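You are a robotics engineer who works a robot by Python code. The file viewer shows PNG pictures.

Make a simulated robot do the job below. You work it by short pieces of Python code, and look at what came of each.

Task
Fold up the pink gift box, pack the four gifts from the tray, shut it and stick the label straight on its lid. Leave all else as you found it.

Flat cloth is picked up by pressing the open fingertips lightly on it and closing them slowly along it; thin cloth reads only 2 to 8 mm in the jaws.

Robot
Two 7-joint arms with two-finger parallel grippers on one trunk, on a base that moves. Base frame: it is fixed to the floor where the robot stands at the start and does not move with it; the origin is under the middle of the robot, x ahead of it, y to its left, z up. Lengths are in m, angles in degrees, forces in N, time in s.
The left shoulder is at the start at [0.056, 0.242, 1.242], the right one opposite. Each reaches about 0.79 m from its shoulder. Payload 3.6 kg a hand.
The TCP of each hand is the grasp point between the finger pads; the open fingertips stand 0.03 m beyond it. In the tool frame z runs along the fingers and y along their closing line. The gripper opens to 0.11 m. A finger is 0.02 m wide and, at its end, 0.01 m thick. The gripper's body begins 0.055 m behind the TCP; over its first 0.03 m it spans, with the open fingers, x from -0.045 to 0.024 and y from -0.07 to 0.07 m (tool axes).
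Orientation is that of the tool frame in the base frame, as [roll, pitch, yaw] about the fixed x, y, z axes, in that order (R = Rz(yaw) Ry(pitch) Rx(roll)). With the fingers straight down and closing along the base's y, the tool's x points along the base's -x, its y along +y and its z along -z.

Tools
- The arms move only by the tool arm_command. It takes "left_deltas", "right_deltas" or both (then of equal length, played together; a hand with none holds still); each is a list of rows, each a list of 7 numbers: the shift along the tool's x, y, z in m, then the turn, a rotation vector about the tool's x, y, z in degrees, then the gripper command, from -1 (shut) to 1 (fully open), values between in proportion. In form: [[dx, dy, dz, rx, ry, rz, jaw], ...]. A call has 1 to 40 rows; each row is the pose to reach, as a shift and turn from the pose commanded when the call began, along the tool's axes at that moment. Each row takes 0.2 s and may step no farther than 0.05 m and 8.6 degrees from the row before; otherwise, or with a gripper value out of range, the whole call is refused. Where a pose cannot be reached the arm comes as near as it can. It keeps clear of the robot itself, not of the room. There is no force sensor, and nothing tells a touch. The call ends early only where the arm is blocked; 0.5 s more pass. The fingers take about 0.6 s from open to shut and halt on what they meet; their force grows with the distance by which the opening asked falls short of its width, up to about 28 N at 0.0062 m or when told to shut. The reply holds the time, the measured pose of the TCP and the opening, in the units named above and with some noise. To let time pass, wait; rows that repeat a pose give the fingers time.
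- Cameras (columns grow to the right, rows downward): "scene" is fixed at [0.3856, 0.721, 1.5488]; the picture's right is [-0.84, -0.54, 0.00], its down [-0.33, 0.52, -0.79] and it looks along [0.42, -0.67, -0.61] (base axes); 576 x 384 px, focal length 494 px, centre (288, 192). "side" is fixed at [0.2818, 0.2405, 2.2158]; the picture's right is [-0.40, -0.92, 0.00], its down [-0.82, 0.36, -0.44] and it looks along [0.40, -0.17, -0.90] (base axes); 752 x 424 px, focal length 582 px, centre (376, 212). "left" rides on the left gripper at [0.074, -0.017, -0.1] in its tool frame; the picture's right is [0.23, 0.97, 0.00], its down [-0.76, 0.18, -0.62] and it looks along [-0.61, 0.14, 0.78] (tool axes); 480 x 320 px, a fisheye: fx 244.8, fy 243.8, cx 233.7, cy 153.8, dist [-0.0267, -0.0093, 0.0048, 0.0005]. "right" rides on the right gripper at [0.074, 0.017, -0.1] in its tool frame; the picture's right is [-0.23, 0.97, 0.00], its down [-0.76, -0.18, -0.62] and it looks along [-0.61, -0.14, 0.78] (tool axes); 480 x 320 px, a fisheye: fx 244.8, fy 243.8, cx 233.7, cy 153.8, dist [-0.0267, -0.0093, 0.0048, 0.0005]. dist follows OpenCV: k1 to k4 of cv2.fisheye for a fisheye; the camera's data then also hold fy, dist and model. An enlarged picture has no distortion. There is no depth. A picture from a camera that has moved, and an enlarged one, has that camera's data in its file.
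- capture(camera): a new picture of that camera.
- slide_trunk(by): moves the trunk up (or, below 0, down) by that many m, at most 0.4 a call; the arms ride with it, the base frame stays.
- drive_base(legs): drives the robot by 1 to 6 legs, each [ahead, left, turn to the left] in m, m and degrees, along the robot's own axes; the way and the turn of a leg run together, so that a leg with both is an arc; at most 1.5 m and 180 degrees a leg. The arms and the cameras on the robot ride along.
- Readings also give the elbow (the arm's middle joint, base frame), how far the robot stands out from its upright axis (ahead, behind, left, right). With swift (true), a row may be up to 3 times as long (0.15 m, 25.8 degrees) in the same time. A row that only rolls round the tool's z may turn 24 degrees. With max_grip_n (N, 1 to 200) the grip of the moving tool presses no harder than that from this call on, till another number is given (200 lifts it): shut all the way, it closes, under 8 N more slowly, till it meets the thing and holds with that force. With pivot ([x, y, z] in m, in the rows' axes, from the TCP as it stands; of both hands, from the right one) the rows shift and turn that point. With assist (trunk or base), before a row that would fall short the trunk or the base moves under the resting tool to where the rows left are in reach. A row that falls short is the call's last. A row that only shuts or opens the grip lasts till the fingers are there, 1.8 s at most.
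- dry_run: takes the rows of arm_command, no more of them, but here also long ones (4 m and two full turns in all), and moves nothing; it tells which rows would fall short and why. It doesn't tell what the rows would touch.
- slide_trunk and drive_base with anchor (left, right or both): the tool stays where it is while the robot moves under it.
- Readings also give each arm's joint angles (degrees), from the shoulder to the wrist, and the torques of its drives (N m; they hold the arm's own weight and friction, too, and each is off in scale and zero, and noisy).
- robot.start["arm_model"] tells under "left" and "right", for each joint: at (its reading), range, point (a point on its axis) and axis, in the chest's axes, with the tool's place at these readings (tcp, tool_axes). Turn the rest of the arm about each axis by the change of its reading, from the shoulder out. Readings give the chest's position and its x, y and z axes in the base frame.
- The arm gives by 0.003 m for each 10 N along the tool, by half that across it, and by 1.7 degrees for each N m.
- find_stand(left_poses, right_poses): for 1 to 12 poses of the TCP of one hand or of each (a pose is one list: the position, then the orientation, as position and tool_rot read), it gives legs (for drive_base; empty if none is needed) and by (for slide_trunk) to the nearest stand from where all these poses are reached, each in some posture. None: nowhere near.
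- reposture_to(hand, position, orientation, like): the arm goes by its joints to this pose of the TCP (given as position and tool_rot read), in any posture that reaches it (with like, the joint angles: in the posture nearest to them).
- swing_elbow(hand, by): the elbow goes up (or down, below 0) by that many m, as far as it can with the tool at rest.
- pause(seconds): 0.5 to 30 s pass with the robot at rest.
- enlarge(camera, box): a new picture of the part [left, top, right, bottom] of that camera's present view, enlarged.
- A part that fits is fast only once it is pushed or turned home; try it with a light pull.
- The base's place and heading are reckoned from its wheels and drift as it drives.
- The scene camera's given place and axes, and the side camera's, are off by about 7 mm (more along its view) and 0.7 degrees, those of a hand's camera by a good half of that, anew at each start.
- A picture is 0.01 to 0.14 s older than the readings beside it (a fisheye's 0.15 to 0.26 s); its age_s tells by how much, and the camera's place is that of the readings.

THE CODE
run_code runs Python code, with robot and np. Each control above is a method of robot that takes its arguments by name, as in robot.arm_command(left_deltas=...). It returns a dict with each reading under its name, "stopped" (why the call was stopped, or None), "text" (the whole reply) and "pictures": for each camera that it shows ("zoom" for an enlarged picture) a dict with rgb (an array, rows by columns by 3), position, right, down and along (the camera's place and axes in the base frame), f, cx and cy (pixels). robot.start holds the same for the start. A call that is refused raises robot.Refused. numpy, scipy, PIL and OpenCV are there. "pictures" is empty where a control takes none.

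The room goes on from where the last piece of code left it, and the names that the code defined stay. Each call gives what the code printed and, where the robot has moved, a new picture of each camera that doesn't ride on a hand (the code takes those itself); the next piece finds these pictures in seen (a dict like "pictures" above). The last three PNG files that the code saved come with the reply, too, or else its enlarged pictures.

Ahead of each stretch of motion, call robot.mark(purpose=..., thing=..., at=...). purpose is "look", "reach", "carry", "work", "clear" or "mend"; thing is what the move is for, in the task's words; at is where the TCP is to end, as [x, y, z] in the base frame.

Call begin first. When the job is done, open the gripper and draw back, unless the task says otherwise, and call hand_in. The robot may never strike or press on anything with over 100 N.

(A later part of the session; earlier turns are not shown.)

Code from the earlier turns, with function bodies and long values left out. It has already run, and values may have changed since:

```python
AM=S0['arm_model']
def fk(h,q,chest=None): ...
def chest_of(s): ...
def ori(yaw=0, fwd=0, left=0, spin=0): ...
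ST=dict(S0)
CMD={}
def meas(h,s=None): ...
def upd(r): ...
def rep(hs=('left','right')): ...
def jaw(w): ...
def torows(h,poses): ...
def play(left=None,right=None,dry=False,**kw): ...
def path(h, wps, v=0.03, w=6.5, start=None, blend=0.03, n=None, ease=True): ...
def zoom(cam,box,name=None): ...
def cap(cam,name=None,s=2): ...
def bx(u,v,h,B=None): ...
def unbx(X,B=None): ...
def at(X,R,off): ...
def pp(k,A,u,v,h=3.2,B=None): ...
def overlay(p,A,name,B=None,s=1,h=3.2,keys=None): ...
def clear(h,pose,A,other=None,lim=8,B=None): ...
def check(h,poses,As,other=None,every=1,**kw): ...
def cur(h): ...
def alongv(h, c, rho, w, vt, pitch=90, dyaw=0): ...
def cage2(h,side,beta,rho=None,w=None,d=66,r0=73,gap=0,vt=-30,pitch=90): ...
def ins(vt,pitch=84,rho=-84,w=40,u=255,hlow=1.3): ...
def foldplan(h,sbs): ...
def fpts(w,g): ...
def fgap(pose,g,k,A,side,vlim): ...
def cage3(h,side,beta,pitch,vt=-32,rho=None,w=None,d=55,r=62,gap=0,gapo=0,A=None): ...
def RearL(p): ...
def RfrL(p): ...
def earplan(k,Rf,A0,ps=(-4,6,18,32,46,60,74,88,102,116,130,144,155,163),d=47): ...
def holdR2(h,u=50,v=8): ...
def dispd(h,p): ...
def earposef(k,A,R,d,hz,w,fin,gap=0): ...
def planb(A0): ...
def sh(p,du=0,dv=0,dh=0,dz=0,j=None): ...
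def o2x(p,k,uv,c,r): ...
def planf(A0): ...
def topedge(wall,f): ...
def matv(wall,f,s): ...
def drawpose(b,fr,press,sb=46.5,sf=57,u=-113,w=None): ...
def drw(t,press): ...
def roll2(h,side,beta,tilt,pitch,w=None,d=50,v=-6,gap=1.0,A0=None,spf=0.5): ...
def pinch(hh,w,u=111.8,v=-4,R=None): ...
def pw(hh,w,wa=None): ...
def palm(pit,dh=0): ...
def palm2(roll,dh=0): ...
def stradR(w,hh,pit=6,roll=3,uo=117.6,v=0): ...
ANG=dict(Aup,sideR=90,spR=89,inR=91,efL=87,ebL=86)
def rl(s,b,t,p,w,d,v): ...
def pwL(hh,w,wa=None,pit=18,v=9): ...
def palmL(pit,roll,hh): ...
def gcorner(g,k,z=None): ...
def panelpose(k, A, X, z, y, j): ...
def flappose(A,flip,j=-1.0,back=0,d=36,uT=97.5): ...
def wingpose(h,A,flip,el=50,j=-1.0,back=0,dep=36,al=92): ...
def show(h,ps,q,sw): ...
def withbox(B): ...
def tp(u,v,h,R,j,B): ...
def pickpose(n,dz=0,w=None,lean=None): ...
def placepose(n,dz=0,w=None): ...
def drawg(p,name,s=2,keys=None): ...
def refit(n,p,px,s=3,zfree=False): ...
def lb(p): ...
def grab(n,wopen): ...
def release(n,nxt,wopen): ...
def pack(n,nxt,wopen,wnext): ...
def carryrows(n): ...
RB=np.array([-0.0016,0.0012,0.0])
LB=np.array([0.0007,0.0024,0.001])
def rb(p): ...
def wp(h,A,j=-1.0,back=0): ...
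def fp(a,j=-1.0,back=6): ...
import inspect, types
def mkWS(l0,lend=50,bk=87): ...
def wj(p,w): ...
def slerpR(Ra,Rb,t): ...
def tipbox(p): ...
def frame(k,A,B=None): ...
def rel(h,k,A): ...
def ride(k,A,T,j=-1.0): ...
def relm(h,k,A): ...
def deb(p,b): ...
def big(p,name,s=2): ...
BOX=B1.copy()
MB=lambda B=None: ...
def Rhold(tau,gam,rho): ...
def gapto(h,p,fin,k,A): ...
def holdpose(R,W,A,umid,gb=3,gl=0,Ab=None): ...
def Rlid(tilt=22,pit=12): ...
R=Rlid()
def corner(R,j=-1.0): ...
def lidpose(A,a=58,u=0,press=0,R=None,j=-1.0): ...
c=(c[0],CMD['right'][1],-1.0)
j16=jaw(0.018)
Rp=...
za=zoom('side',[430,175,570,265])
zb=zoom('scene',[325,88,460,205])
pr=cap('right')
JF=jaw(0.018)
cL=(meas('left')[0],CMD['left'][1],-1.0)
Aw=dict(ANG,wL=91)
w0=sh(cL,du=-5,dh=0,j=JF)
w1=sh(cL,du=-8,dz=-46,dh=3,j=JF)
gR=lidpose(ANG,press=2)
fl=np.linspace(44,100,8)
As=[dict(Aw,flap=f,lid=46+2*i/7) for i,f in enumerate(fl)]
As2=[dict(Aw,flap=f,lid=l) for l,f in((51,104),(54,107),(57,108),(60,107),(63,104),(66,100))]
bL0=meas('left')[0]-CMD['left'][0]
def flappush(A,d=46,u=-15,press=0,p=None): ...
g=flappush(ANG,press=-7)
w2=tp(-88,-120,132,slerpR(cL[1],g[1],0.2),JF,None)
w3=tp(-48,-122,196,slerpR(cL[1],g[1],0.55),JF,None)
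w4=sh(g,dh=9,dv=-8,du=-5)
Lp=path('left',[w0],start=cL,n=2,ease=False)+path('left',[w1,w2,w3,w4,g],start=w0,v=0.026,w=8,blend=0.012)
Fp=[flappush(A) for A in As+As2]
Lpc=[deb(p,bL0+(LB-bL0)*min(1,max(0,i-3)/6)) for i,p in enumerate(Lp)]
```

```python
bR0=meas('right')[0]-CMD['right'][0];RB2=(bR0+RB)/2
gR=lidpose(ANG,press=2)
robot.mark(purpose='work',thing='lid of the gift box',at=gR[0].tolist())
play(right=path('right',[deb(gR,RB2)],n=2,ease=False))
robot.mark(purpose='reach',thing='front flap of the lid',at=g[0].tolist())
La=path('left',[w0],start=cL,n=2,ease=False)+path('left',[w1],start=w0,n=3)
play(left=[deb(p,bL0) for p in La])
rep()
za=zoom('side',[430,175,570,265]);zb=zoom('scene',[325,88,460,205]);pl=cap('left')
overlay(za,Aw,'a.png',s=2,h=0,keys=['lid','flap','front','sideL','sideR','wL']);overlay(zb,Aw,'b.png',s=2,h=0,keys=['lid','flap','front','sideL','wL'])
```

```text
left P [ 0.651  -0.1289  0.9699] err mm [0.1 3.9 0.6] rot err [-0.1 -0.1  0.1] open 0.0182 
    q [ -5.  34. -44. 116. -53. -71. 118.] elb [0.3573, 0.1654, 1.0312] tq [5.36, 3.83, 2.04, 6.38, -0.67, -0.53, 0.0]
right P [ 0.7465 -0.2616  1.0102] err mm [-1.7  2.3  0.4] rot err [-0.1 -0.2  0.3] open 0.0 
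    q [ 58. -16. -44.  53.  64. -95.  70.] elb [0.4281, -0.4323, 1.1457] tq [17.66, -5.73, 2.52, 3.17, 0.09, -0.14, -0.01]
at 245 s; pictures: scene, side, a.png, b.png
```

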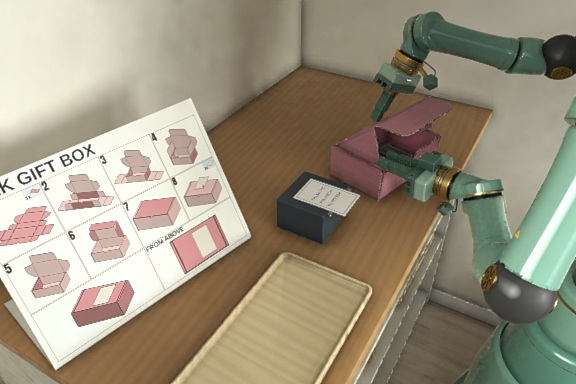

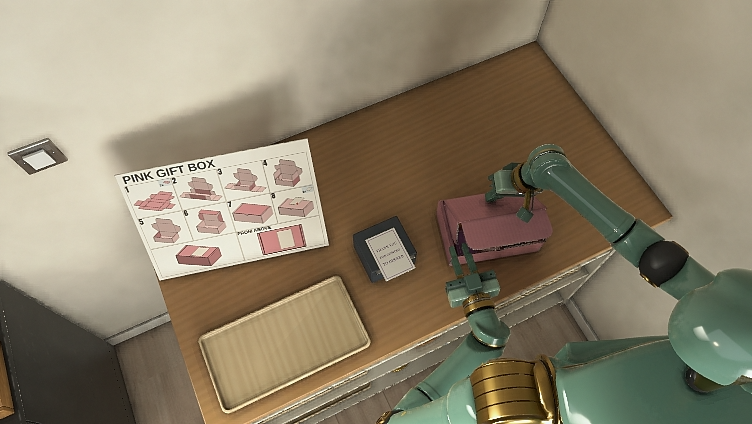

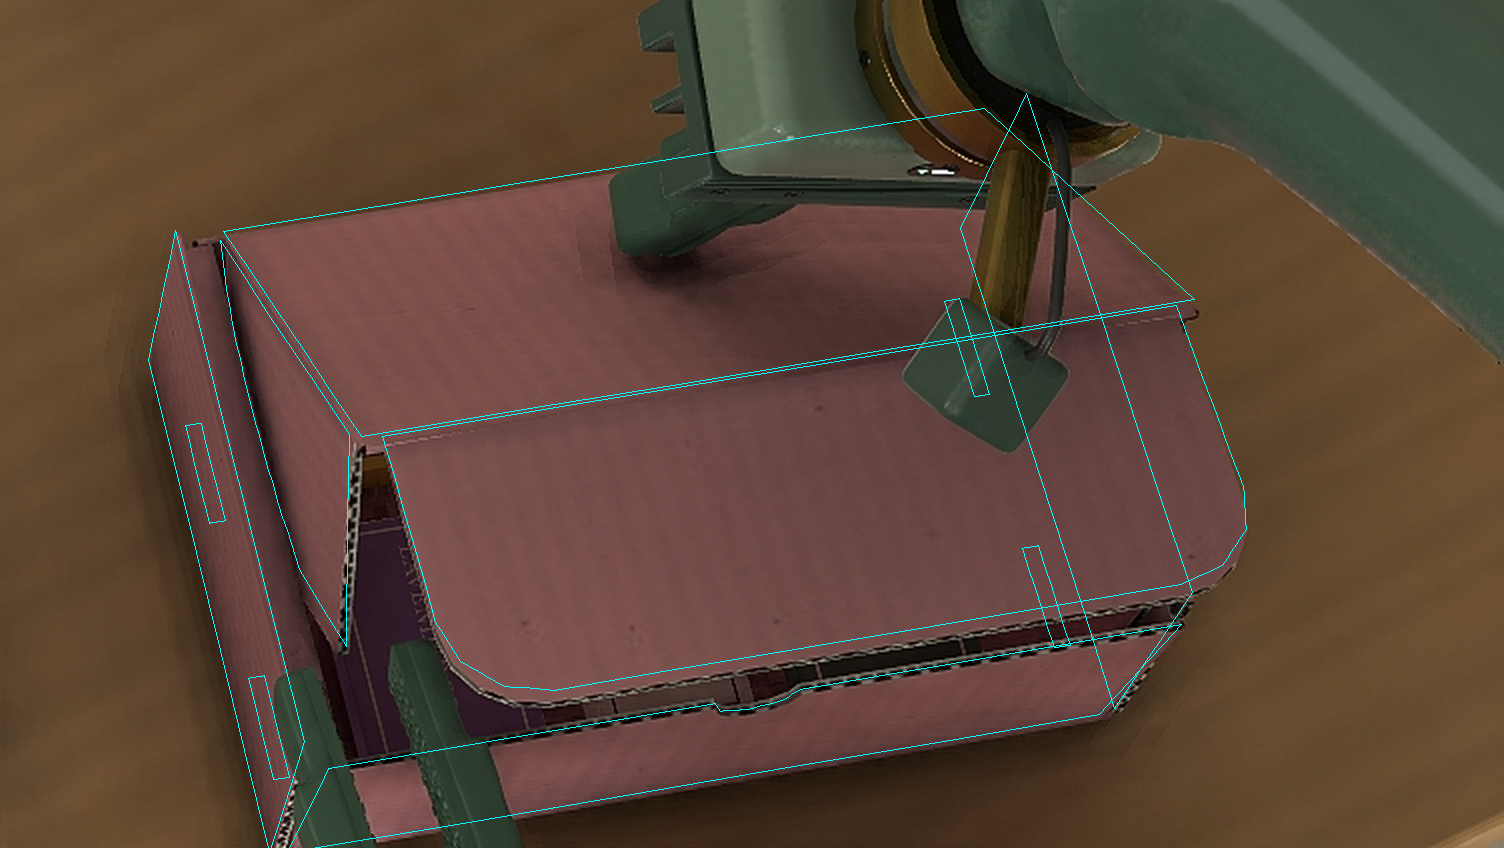

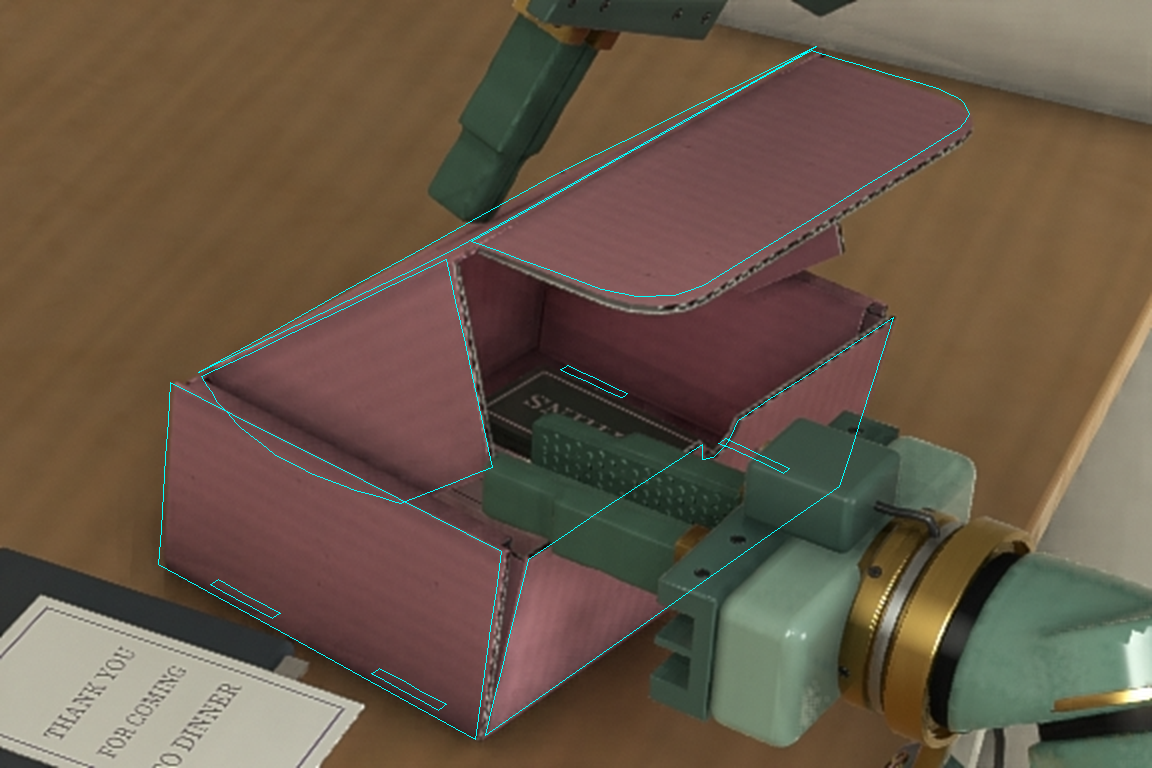

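```python
BOX[:2]+=(bx(0.5,-1.4,0)-bx(0,0,0))[:2];ANG.update(lid=47,wL=91,wR=91)
c0=corner(CMD['right'][1]);RR0=CMD['right'][1]
o,M=frame('lid',ANG);CT=M.T@(CMD['right'][0]+RR0@c0-o)
def lidR(A):
    o,M=frame('lid',A);return at(o+M@CT,RR0,c0),RR0,-1.0
g=flappush(ANG,press=-6,u=-20)
c=(meas('left')[0],CMD['left'][1],JF)
w2=tp(-88,-122,130,slerpR(c[1],g[1],0.2),JF,None);w3=tp(-52,-124,194,slerpR(c[1],g[1],0.55),JF,None);w4=sh(g,dh=10,dv=-8,du=-5)
Lp=path('left',[w2,w3,w4,g],start=c,v=0.026,w=8,blend=0.012)
check('left',Lp,ANG,other=cur('right'),lim=12)
LB2=np.array([0,0.0034,0.001])
robot.mark(purpose='reach',thing='front flap of the lid',at=g[0].tolist())
play(left=[deb(p,LB2) for p in Lp])
fl=np.array([40,47,55,63,71,79,87,94,100]);As=[dict(ANG,flap=f,lid=47+2*i/8) for i,f in enumerate(fl)]
Fp=[deb(flappush(A,u=-20),LB2) for A in As]
robot.mark(purpose='work',thing='front flap of the lid',at=Fp[-1][0].tolist())
play(left=Fp,right=[lidR(A) for A in As])
rep();ANG.update(As[-1])
za=zoom('side',[430,175,570,265]);zb=zoom('scene',[325,88,460,205]);pl=cap('left')
overlay(za,ANG,'a.png',s=2,h=0,keys=['lid','flap','front','sideL','sideR','wL']);overlay(zb,ANG,'b.png',s=2,h=0,keys=['lid','flap','front','sideL','wL']);overlay(pl,ANG,'ol.png',s=2,h=0,keys=['lid','flap','front'])
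```

```text
l 8 {'f+/flap': 10.6, 'f-/flap': 10.6, 'f-/other': 23.5}
l 9 {'f+/flap': 5.2, 'f-/flap': 5.2}
left P [ 0.6386 -0.2117  1.0033] err mm [1.3 3.1 1.1] rot err [ 0.2 -0.1 -0.1] open 0.0182 
    q [ 18.  33. -65. 124. -18. -95. 107.] elb [0.4452, 0.1248, 1.0396] tq [7.51, 1.98, 1.63, 5.55, -0.34, -0.26, 0.02]
right P [ 0.7458 -0.2612  1.0073] err mm [-1.1  2.4 -1. ] rot err [-0.3 -0.   0.2] open 0.0 
    q [ 57. -16. -44.  53.  64. -95.  70.] elb [0.4276, -0.4324, 1.1434] tq [19.31, -7.04, 3.01, 3.83, -0.03, 0.15, -0.01]
at 251 s; pictures: scene, side, a.png, b.png, ol.png
```

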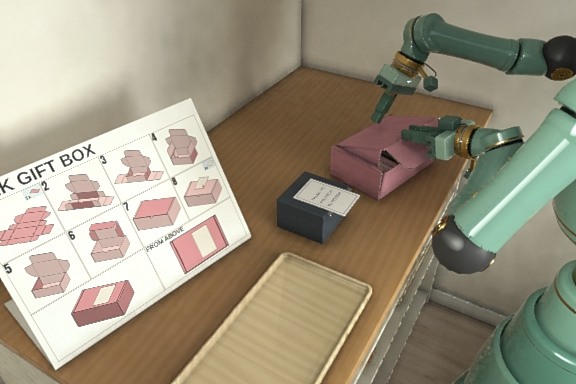

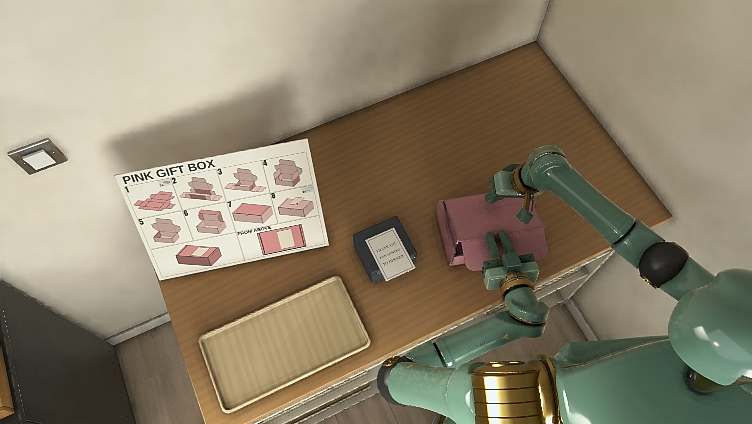

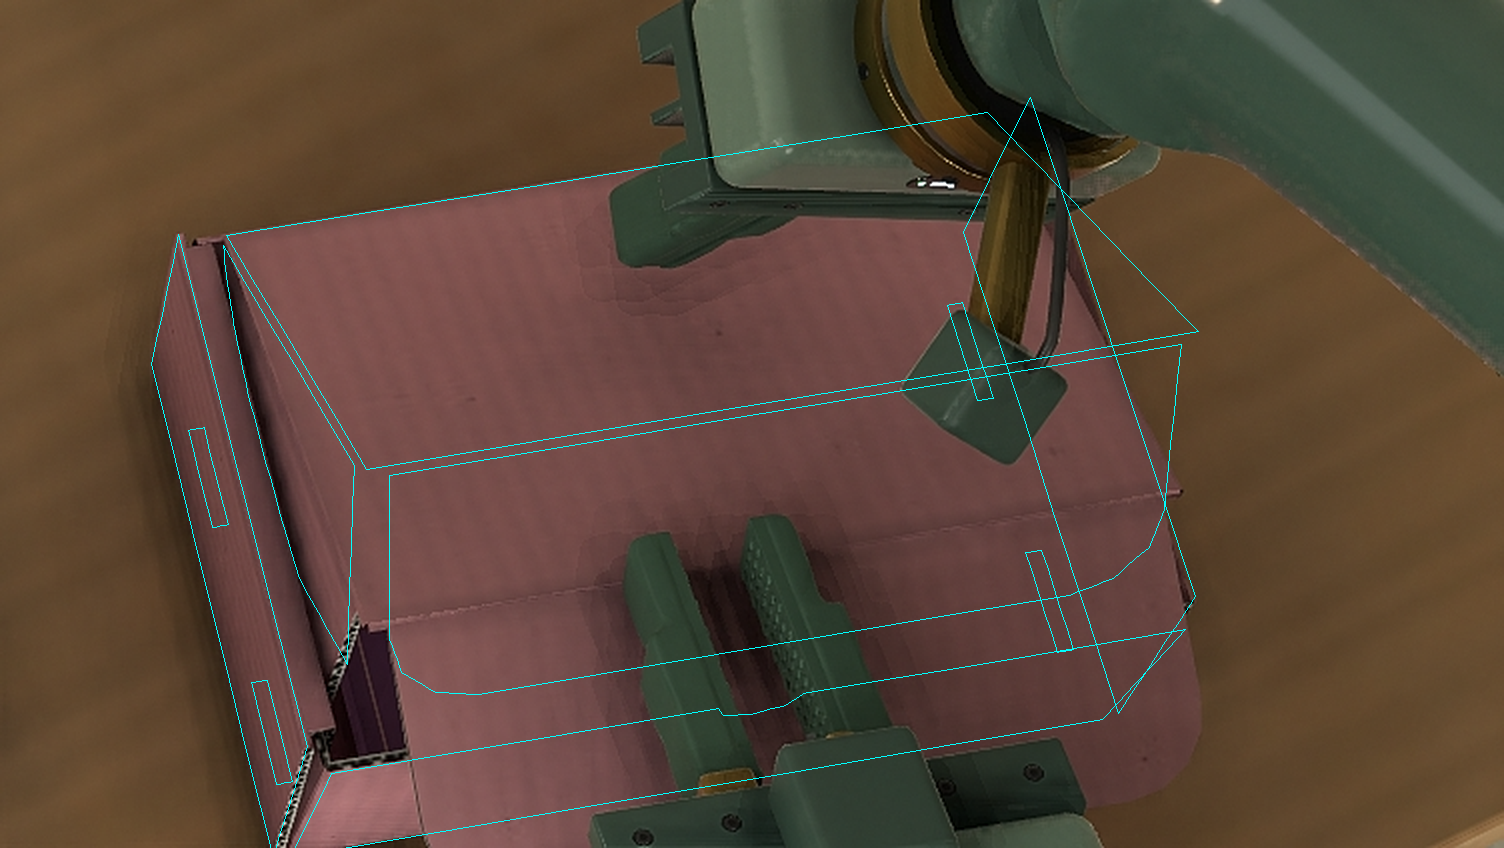

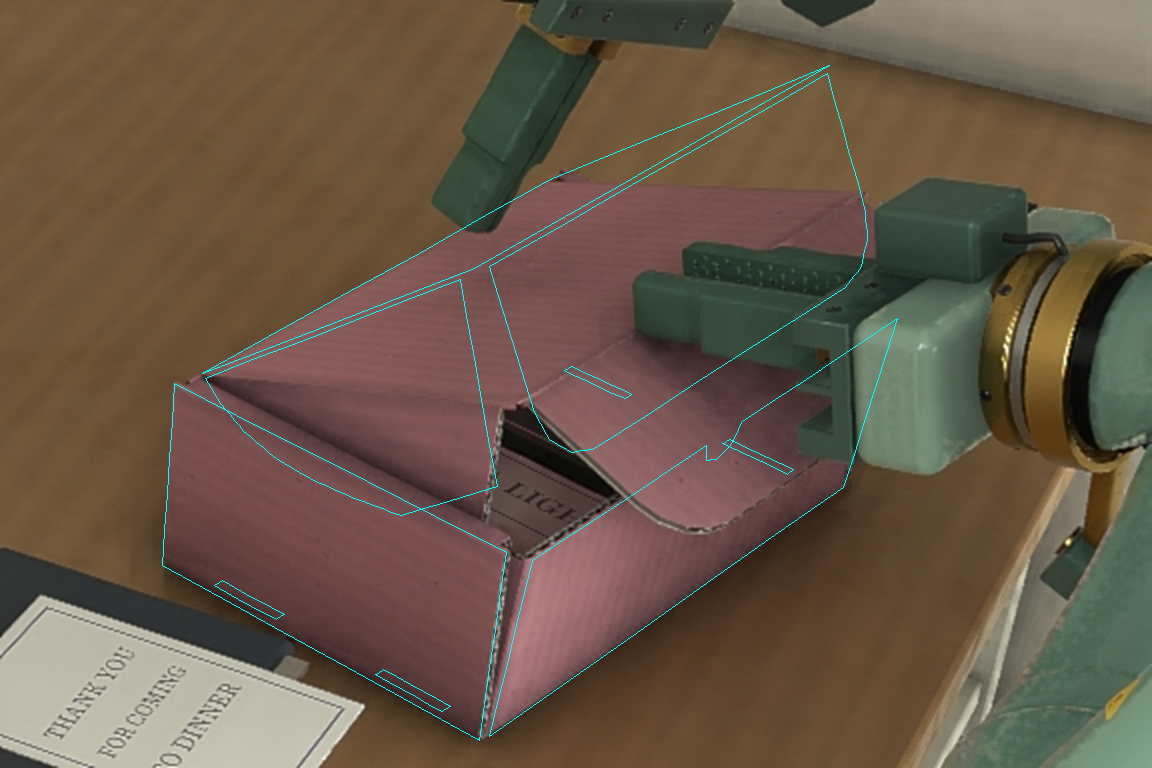

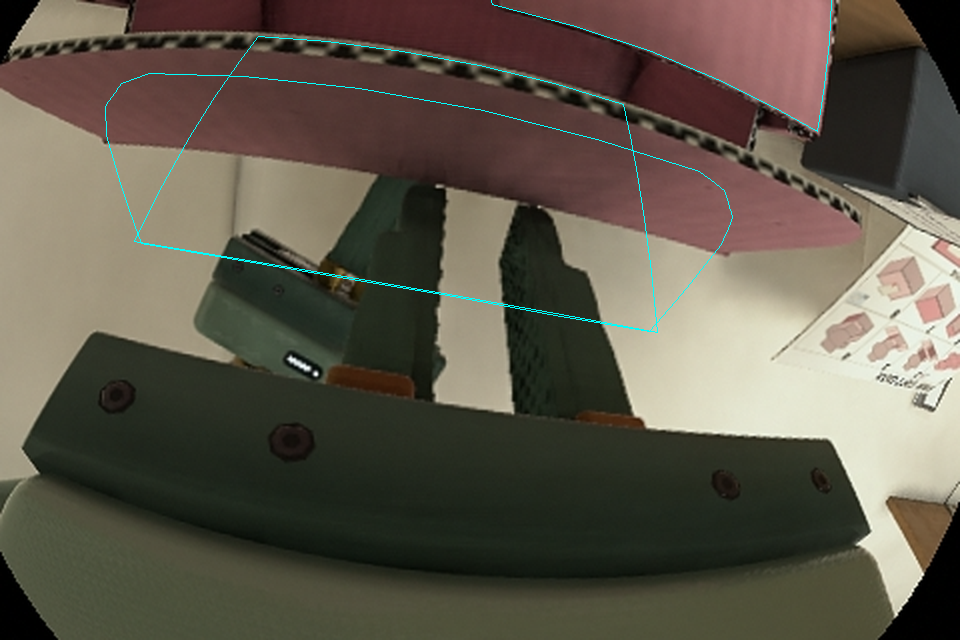

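```python
def edgepush(A,gap=0,dh=0,u=-15,p=None):
    X=pp('flap',A,u,360,0.8);U=unbx(X);Hh=unbx(pp('lid',A,0,149,1.6))
    e=np.degrees(np.arctan2(U[2]-Hh[2],Hh[1]-U[1]))
    p=max(e,8) if p is None else p
    R=ori(BOX[2],90-p,0,0)
    return at(X,R,[dh/1000,0,0.03+gap/1000]),R,JF
A3=dict(ANG,lid=52,flap=38)
g=edgepush(A3,gap=7);print(tipbox(g),tipbox(cur('left')))
Lp=path('left',[deb(g,LB2)],v=0.016)
Rp=path('right',[lidR(A3)],n=3)
robot.mark(purpose='mend',thing='front flap of the lid',at=g[0].tolist())
play(left=Lp,right=Rp)
rep();ANG.update(A3)
def look(keys=('lid','flap','front','sideL','sideR','wL'),hand='left'):
    global za,zb,pl
    za=zoom('side',[430,180,570,275]);zb=zoom('scene',[325,88,460,205]);pl=cap(hand)
    overlay(za,ANG,'a.png',s=2,h=0,keys=list(keys));overlay(zb,ANG,'b.png',s=2,h=0,keys=list(keys));overlay(pl,ANG,'ol.png',s=2,h=0,keys=['lid','flap','front'])
look()
```

```text
[ -15.  -121.8  161.5] [-16.7 -59.  134.6]
left P [ 0.5882 -0.2025  1.0258] err mm [10.9  2.8 -6.6] rot err [-0.5 -1.5 -0.4] open 0.0182 
    q [  12.   31.  -62.  136.  -10. -106.  101.] elb [0.4221, 0.1186, 1.0246] tq [6.57, 0.33, 1.25, 6.01, -0.86, -0.54, 0.02]
right P [ 0.7437 -0.2628  1.005 ] err mm [-1.4  0.4 -1.1] rot err [-0.3 -0.   0.2] open 0.0 
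    q [ 57. -15. -44.  54.  64. -95.  70.] elb [0.425, -0.4347, 1.1416] tq [19.5, -6.87, 3.0, 4.28, 0.15, 0.14, 0.07]
at 252 s; pictures: scene, side, a.png, b.png, ol.png
```

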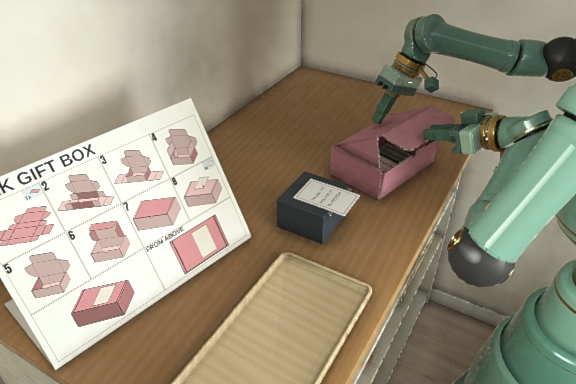

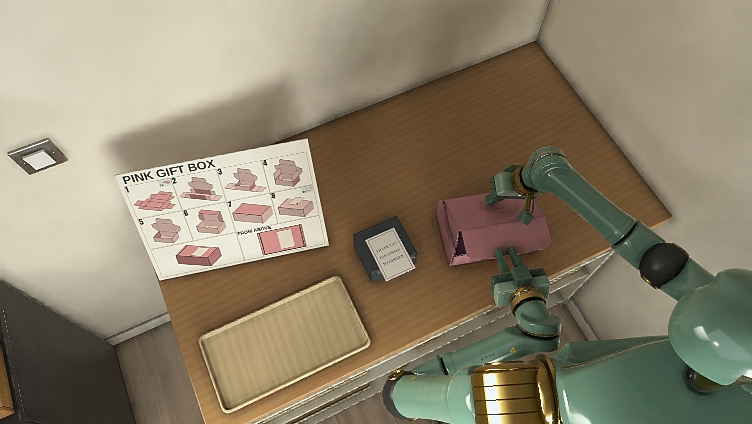

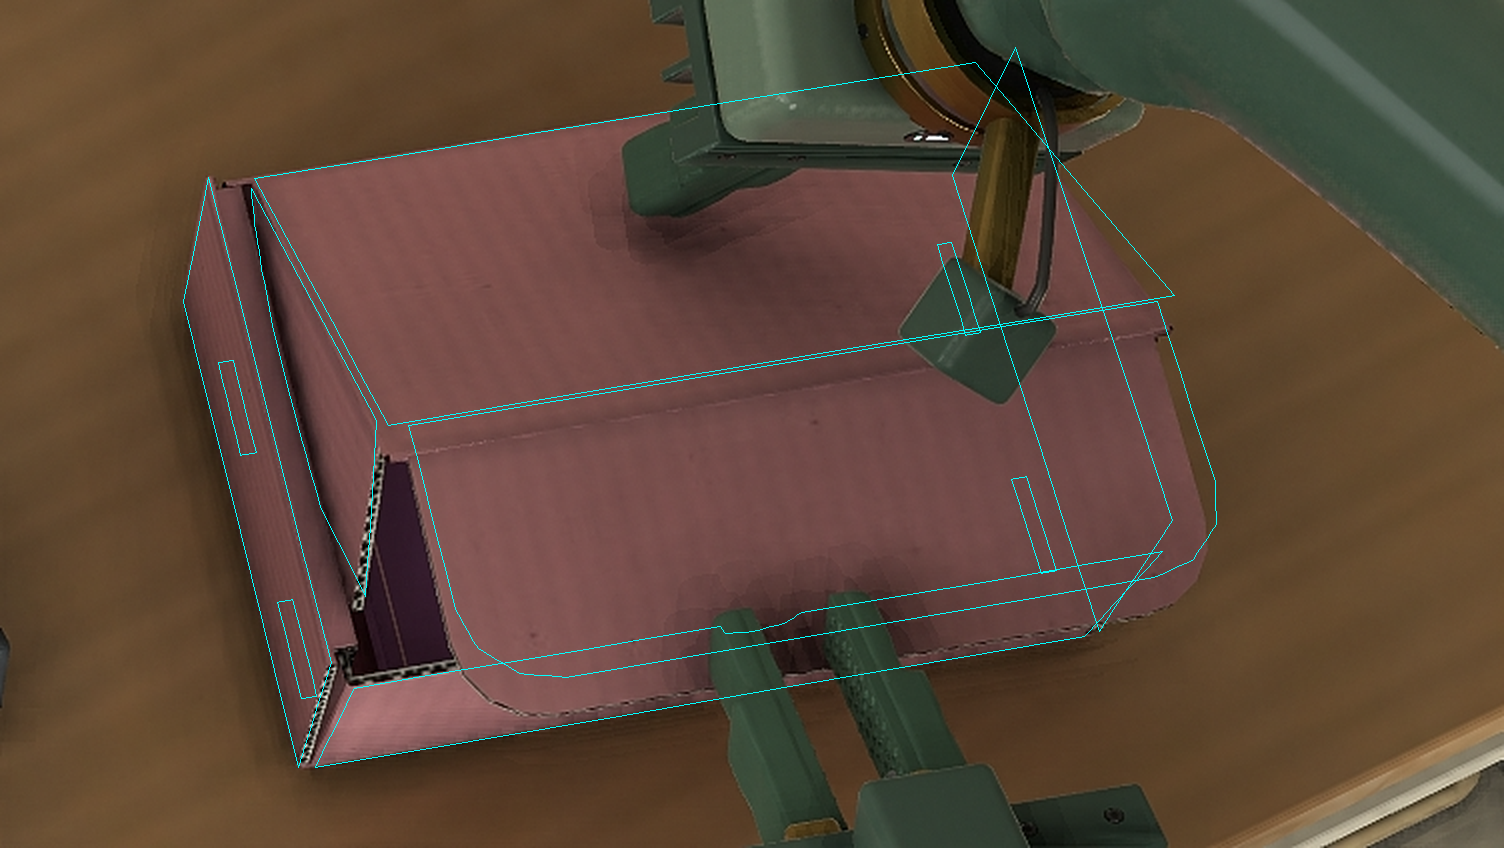

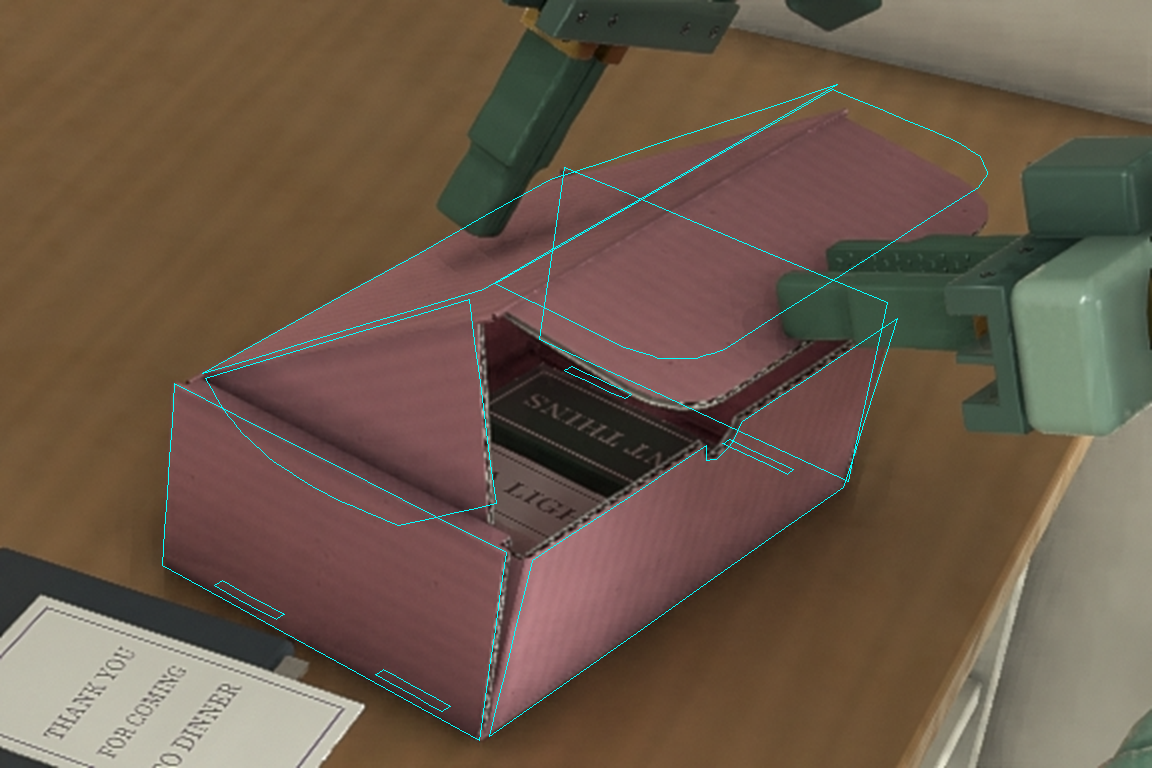

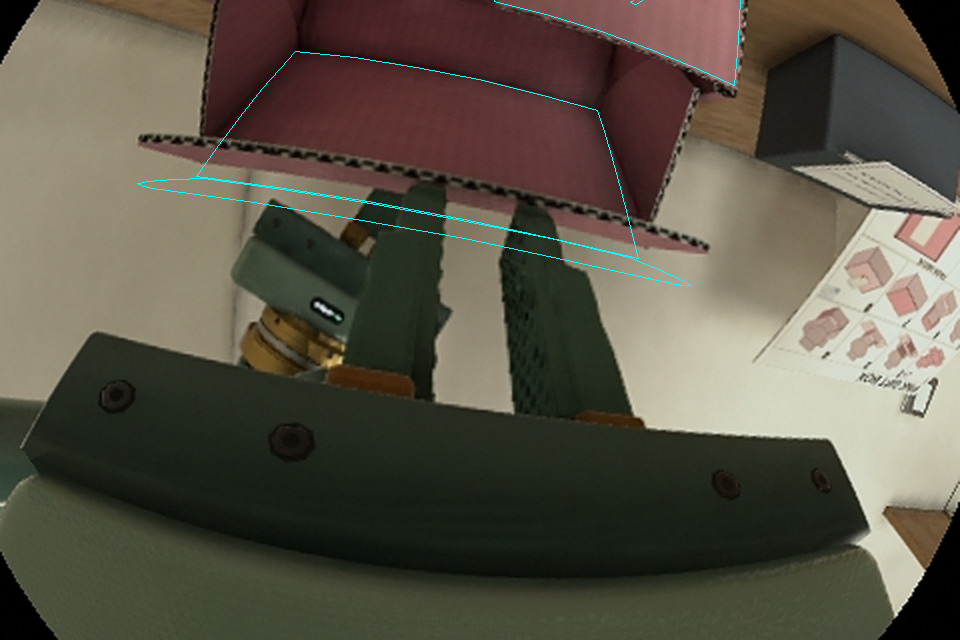

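```python
ch=chest_of(ST);qL=np.array(ST['left_joint angles']);pts=fk('left',qL,ch)[2];shL=pts[1];print(AM['left']['range'],shL,np.linalg.norm(pts[5]-shL))
A3=dict(ANG,lid=54,flap=39)
g=edgepush(A3,gap=6,p=13,u=-10);print(tipbox(g),np.linalg.norm(g[0]-g[1][:,2]*0.19-shL))
P,R=meas('left');c=(P,R,JF)
Lp=[deb(p,LB2) for p in path('left',[g],start=c,v=0.012,w=4)]
r=play(left=Lp,dry=True)
```

```text
[[-66.0, 170.0], [-23.0, 147.0], [-147.0, 147.0], [2.0, 144.0], [-164.0, 164.0], [-164.0, 164.0], [-172.0, 172.0]] [0.3197 0.0093 1.3021] 0.2820233713650004
[ -10.  -123.8  152.3] 0.30399098976793804
every row is in reach
at 252 s; pictures: scene, side
```

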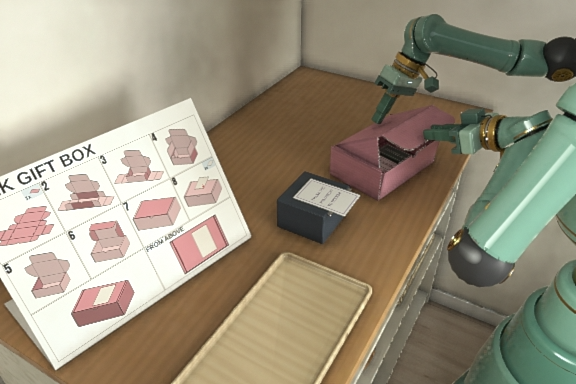

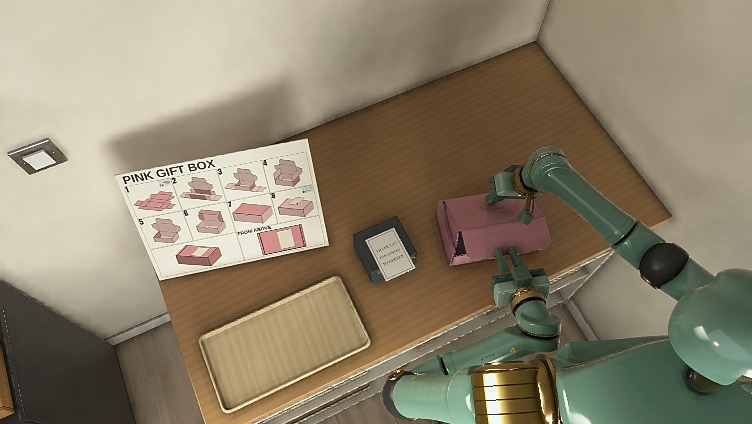

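```python
print(ST['text'][:3000]);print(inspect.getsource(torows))
r=robot.dry_run(left_deltas=[[0,0,0,0,0,0,JF]]);print(r['text'])
print({k:v for k,v in ST.items() if k not in('text',)})
```

```text
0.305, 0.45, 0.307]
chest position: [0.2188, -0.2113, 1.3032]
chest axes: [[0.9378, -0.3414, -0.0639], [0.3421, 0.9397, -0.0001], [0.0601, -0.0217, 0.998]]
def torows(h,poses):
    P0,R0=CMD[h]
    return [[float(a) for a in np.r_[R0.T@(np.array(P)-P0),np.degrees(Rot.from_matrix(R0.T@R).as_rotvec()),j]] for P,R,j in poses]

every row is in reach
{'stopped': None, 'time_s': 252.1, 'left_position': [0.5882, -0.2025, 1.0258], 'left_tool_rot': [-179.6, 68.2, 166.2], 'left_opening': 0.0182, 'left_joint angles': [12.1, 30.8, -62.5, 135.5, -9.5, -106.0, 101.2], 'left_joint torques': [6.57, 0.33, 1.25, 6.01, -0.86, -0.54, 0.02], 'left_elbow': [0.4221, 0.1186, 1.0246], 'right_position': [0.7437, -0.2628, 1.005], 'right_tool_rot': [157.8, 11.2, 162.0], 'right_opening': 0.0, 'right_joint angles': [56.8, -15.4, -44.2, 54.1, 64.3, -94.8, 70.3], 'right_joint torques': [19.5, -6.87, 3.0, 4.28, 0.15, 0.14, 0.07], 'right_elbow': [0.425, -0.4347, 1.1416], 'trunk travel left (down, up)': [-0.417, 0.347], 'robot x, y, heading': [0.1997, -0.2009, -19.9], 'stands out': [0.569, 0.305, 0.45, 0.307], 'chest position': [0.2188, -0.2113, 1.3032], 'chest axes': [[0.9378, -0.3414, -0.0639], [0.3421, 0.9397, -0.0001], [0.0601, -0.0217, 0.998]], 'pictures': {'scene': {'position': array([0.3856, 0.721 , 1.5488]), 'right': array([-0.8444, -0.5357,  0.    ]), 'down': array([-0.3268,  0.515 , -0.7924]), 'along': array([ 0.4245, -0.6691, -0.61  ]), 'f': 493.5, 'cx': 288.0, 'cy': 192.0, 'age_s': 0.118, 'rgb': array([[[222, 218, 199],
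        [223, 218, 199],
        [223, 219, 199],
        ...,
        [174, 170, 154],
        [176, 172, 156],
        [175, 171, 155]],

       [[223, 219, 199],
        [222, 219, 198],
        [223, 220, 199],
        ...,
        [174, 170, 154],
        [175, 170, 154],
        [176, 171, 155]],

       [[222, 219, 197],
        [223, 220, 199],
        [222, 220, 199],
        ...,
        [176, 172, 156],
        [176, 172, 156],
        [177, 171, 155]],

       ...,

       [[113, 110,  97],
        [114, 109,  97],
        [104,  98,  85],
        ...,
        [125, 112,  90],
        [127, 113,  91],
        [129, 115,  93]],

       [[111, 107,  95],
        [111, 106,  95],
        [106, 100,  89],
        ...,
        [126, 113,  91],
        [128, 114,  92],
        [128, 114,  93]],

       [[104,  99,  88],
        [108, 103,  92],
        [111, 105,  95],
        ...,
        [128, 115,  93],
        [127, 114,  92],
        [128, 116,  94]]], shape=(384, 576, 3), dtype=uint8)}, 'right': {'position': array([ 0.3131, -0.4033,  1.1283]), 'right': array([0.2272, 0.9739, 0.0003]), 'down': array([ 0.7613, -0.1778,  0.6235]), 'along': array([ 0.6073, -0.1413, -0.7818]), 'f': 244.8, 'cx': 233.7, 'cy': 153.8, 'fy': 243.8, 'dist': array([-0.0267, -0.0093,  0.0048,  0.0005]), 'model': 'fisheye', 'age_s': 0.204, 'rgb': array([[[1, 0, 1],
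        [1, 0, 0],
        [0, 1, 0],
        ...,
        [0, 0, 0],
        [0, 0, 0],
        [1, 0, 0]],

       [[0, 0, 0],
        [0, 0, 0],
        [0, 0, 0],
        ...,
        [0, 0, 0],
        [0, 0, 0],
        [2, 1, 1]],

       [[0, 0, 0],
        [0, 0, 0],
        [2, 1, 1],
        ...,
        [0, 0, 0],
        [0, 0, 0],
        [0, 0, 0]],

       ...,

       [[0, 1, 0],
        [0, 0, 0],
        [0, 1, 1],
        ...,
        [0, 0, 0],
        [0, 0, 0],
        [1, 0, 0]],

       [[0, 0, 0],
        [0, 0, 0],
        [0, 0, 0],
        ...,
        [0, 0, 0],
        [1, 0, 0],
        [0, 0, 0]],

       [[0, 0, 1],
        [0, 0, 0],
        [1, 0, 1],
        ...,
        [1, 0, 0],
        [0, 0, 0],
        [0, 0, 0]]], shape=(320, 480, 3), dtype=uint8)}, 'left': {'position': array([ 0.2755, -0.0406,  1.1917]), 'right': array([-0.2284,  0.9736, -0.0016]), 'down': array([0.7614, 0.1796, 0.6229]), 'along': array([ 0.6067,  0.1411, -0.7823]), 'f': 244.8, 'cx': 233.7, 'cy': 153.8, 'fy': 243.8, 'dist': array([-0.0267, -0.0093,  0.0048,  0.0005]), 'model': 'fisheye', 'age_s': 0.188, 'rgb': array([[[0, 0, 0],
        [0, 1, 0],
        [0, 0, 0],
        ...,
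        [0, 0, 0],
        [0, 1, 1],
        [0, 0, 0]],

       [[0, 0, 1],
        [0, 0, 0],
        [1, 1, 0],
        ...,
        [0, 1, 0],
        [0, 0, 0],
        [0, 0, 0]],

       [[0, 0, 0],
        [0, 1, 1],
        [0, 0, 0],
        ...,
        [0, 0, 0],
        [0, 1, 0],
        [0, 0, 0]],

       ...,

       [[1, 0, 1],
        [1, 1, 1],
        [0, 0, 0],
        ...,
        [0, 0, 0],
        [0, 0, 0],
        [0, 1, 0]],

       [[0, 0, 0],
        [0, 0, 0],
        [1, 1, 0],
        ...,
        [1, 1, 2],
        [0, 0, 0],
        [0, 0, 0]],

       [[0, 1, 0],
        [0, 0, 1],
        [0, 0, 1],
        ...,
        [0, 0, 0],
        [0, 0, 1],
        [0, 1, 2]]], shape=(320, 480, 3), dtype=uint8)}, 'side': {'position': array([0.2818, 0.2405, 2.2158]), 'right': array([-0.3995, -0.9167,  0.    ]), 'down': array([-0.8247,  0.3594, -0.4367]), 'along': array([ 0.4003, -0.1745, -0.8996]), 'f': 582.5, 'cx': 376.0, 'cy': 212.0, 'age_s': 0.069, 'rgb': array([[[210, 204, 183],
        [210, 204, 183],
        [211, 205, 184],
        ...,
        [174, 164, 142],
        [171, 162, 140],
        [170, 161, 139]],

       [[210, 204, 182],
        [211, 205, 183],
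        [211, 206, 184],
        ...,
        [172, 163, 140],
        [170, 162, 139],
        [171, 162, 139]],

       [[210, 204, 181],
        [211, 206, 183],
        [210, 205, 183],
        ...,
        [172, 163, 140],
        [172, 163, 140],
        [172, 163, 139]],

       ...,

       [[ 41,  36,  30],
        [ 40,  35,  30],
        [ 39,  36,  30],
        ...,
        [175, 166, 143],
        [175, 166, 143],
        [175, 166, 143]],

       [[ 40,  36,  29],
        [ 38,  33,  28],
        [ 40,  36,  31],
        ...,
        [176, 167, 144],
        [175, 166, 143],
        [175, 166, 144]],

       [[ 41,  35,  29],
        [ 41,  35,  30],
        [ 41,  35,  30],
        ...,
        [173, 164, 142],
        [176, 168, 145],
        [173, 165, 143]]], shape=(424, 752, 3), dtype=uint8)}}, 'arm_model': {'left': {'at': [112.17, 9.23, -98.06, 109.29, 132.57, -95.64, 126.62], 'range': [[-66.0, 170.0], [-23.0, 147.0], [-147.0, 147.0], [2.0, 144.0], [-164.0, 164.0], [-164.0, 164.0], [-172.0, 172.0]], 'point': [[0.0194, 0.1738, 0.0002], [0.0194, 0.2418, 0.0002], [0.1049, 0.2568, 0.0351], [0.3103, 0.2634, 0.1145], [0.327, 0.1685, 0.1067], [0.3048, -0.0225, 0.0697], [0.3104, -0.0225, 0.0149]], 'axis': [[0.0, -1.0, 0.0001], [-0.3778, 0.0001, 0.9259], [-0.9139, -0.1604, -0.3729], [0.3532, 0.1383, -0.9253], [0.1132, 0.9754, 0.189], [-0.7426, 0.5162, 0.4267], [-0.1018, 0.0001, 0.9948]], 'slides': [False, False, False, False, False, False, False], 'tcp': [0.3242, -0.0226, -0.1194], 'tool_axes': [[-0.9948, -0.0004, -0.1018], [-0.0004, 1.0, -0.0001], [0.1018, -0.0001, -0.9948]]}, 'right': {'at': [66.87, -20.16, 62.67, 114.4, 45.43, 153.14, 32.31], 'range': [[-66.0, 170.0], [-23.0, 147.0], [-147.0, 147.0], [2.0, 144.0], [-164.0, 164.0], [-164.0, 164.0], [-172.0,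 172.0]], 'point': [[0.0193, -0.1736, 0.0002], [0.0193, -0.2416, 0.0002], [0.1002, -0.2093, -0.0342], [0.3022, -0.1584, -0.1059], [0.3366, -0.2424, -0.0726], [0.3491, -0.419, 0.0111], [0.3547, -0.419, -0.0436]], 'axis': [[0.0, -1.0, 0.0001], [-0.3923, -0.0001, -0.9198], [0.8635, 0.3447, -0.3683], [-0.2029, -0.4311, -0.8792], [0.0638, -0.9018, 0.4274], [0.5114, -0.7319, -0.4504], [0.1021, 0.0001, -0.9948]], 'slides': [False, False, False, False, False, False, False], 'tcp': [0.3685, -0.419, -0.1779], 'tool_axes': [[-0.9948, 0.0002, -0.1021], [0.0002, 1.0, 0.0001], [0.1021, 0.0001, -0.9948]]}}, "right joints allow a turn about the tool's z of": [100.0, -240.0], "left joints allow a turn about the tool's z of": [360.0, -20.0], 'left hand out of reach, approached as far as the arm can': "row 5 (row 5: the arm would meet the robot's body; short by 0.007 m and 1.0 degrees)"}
at 252 s; pictures: scene, side
```

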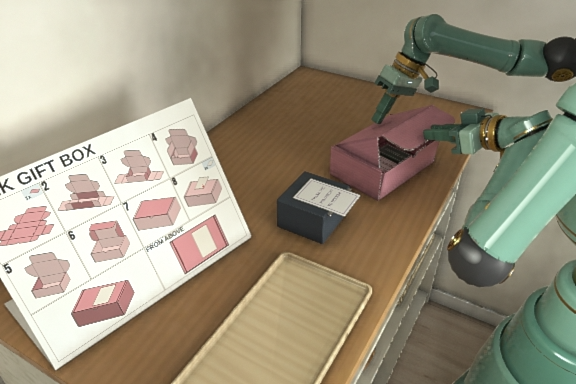

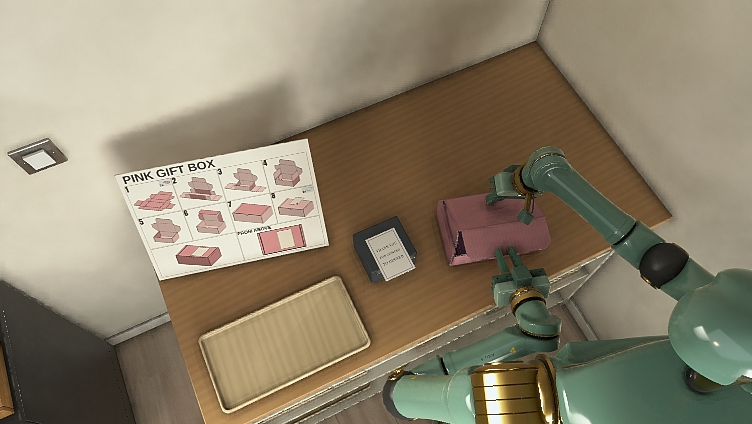

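```python
_upd=upd
def upd(r):
    for k in r:
        if 'out of reach' in k or 'short' in k: print('!!',k,r[k])
    return _upd(r)
ST.pop('left hand out of reach, approached as far as the arm can')
P,R=meas('left');CMD['left']=(P-LB2,R)
for u in(-15,-25,-35):
    for gap in(7,15):
        print(u,gap,end=' ');play(left=path('left',[deb(edgepush(A3,gap=gap,p=13,u=u),LB2)],v=0.012,w=4),dry=True)
```

```text
-15 7 left hand would fall short: row 3, 4 (row 3: the arm would meet the robot's body; short by 0.005 m and 2.0 degrees; the last pose is in reach with the trunk moved by 0.05 m; with assist the robot looks for a place from which the rows are in reach)
-15 15 left hand would fall short: row 1, 2, 3, 4 (row 1: the arm would meet the robot's body; short by 0.005 m and 2.0 degrees; the last pose is in reach with the trunk moved by 0.05 m; with assist the robot looks for a place from which the rows are in reach)
-25 7 every row is in reach
-25 15 left hand would fall short: row 1, 2, 3, 4 (row 1: the arm would meet the robot's body; short by 0.005 m and 2.0 degrees; the last pose is in reach with the trunk moved by 0.05 m; with assist the robot looks for a place from which the rows are in reach)
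-35 7 every row is in reach
-35 15 every row is in reach
at 252 s; pictures: scene, side
```

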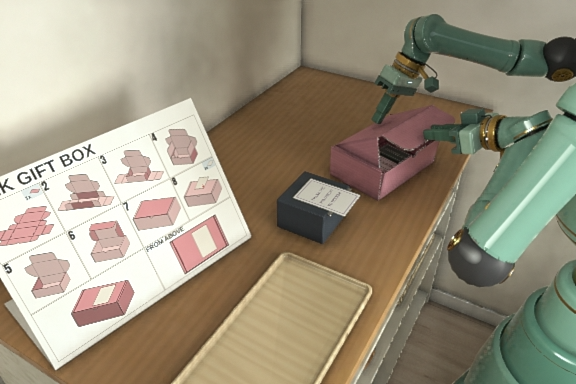

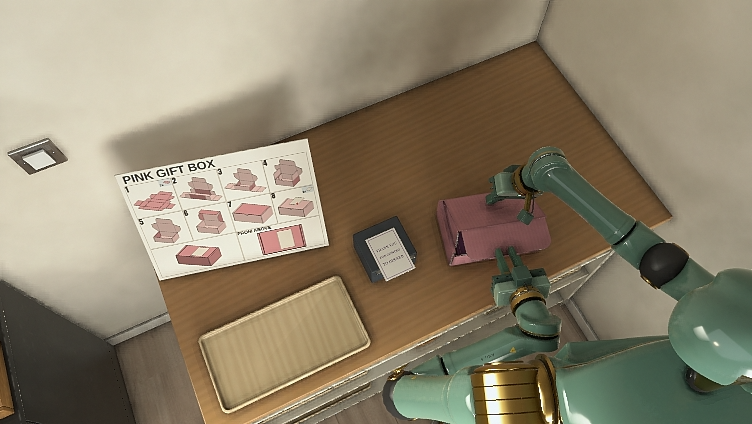

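```python
CT=CT+np.array([-0.016,0,0])
g=edgepush(A3,gap=7,p=13,u=-32)
Lp=path('left',[deb(sh(g,dh=3),LB2),deb(g,LB2)],v=0.010,w=4,blend=0.004)
Rp=path('right',[lidR(A3)],n=3)
print(clear('left',g,A3,Rp[-1],lim=10))
robot.mark(purpose='mend',thing='front flap of the lid',at=g[0].tolist())
play(left=Lp,right=Rp)
rep();ANG.update(A3);look()
```

```text
{'f+/flap': 6.8, 'f-/flap': 6.8}
left P [ 0.577  -0.185   1.0225] err mm [0.2 2.7 4.2] rot err [0.5 0.1 0.1] open 0.0182 
    q [  15.   37.  -73.  134.  -21. -107.  113.] elb [0.4316, 0.1434, 1.044] tq [5.78, 1.38, 1.53, 5.66, -0.81, -0.66, 0.06]
right P [ 0.7463 -0.2462  1.0054] err mm [-1.4  1.1  0.9] rot err [-0.4 -0.1  0.2] open 0.0 
    q [ 59. -17. -47.  50.  65. -92.  70.] elb [0.4326, -0.4218, 1.1525] tq [18.36, -6.59, 2.67, 3.84, 0.05, 0.22, -0.04]
at 254 s; pictures: scene, side, a.png, b.png, ol.png
```

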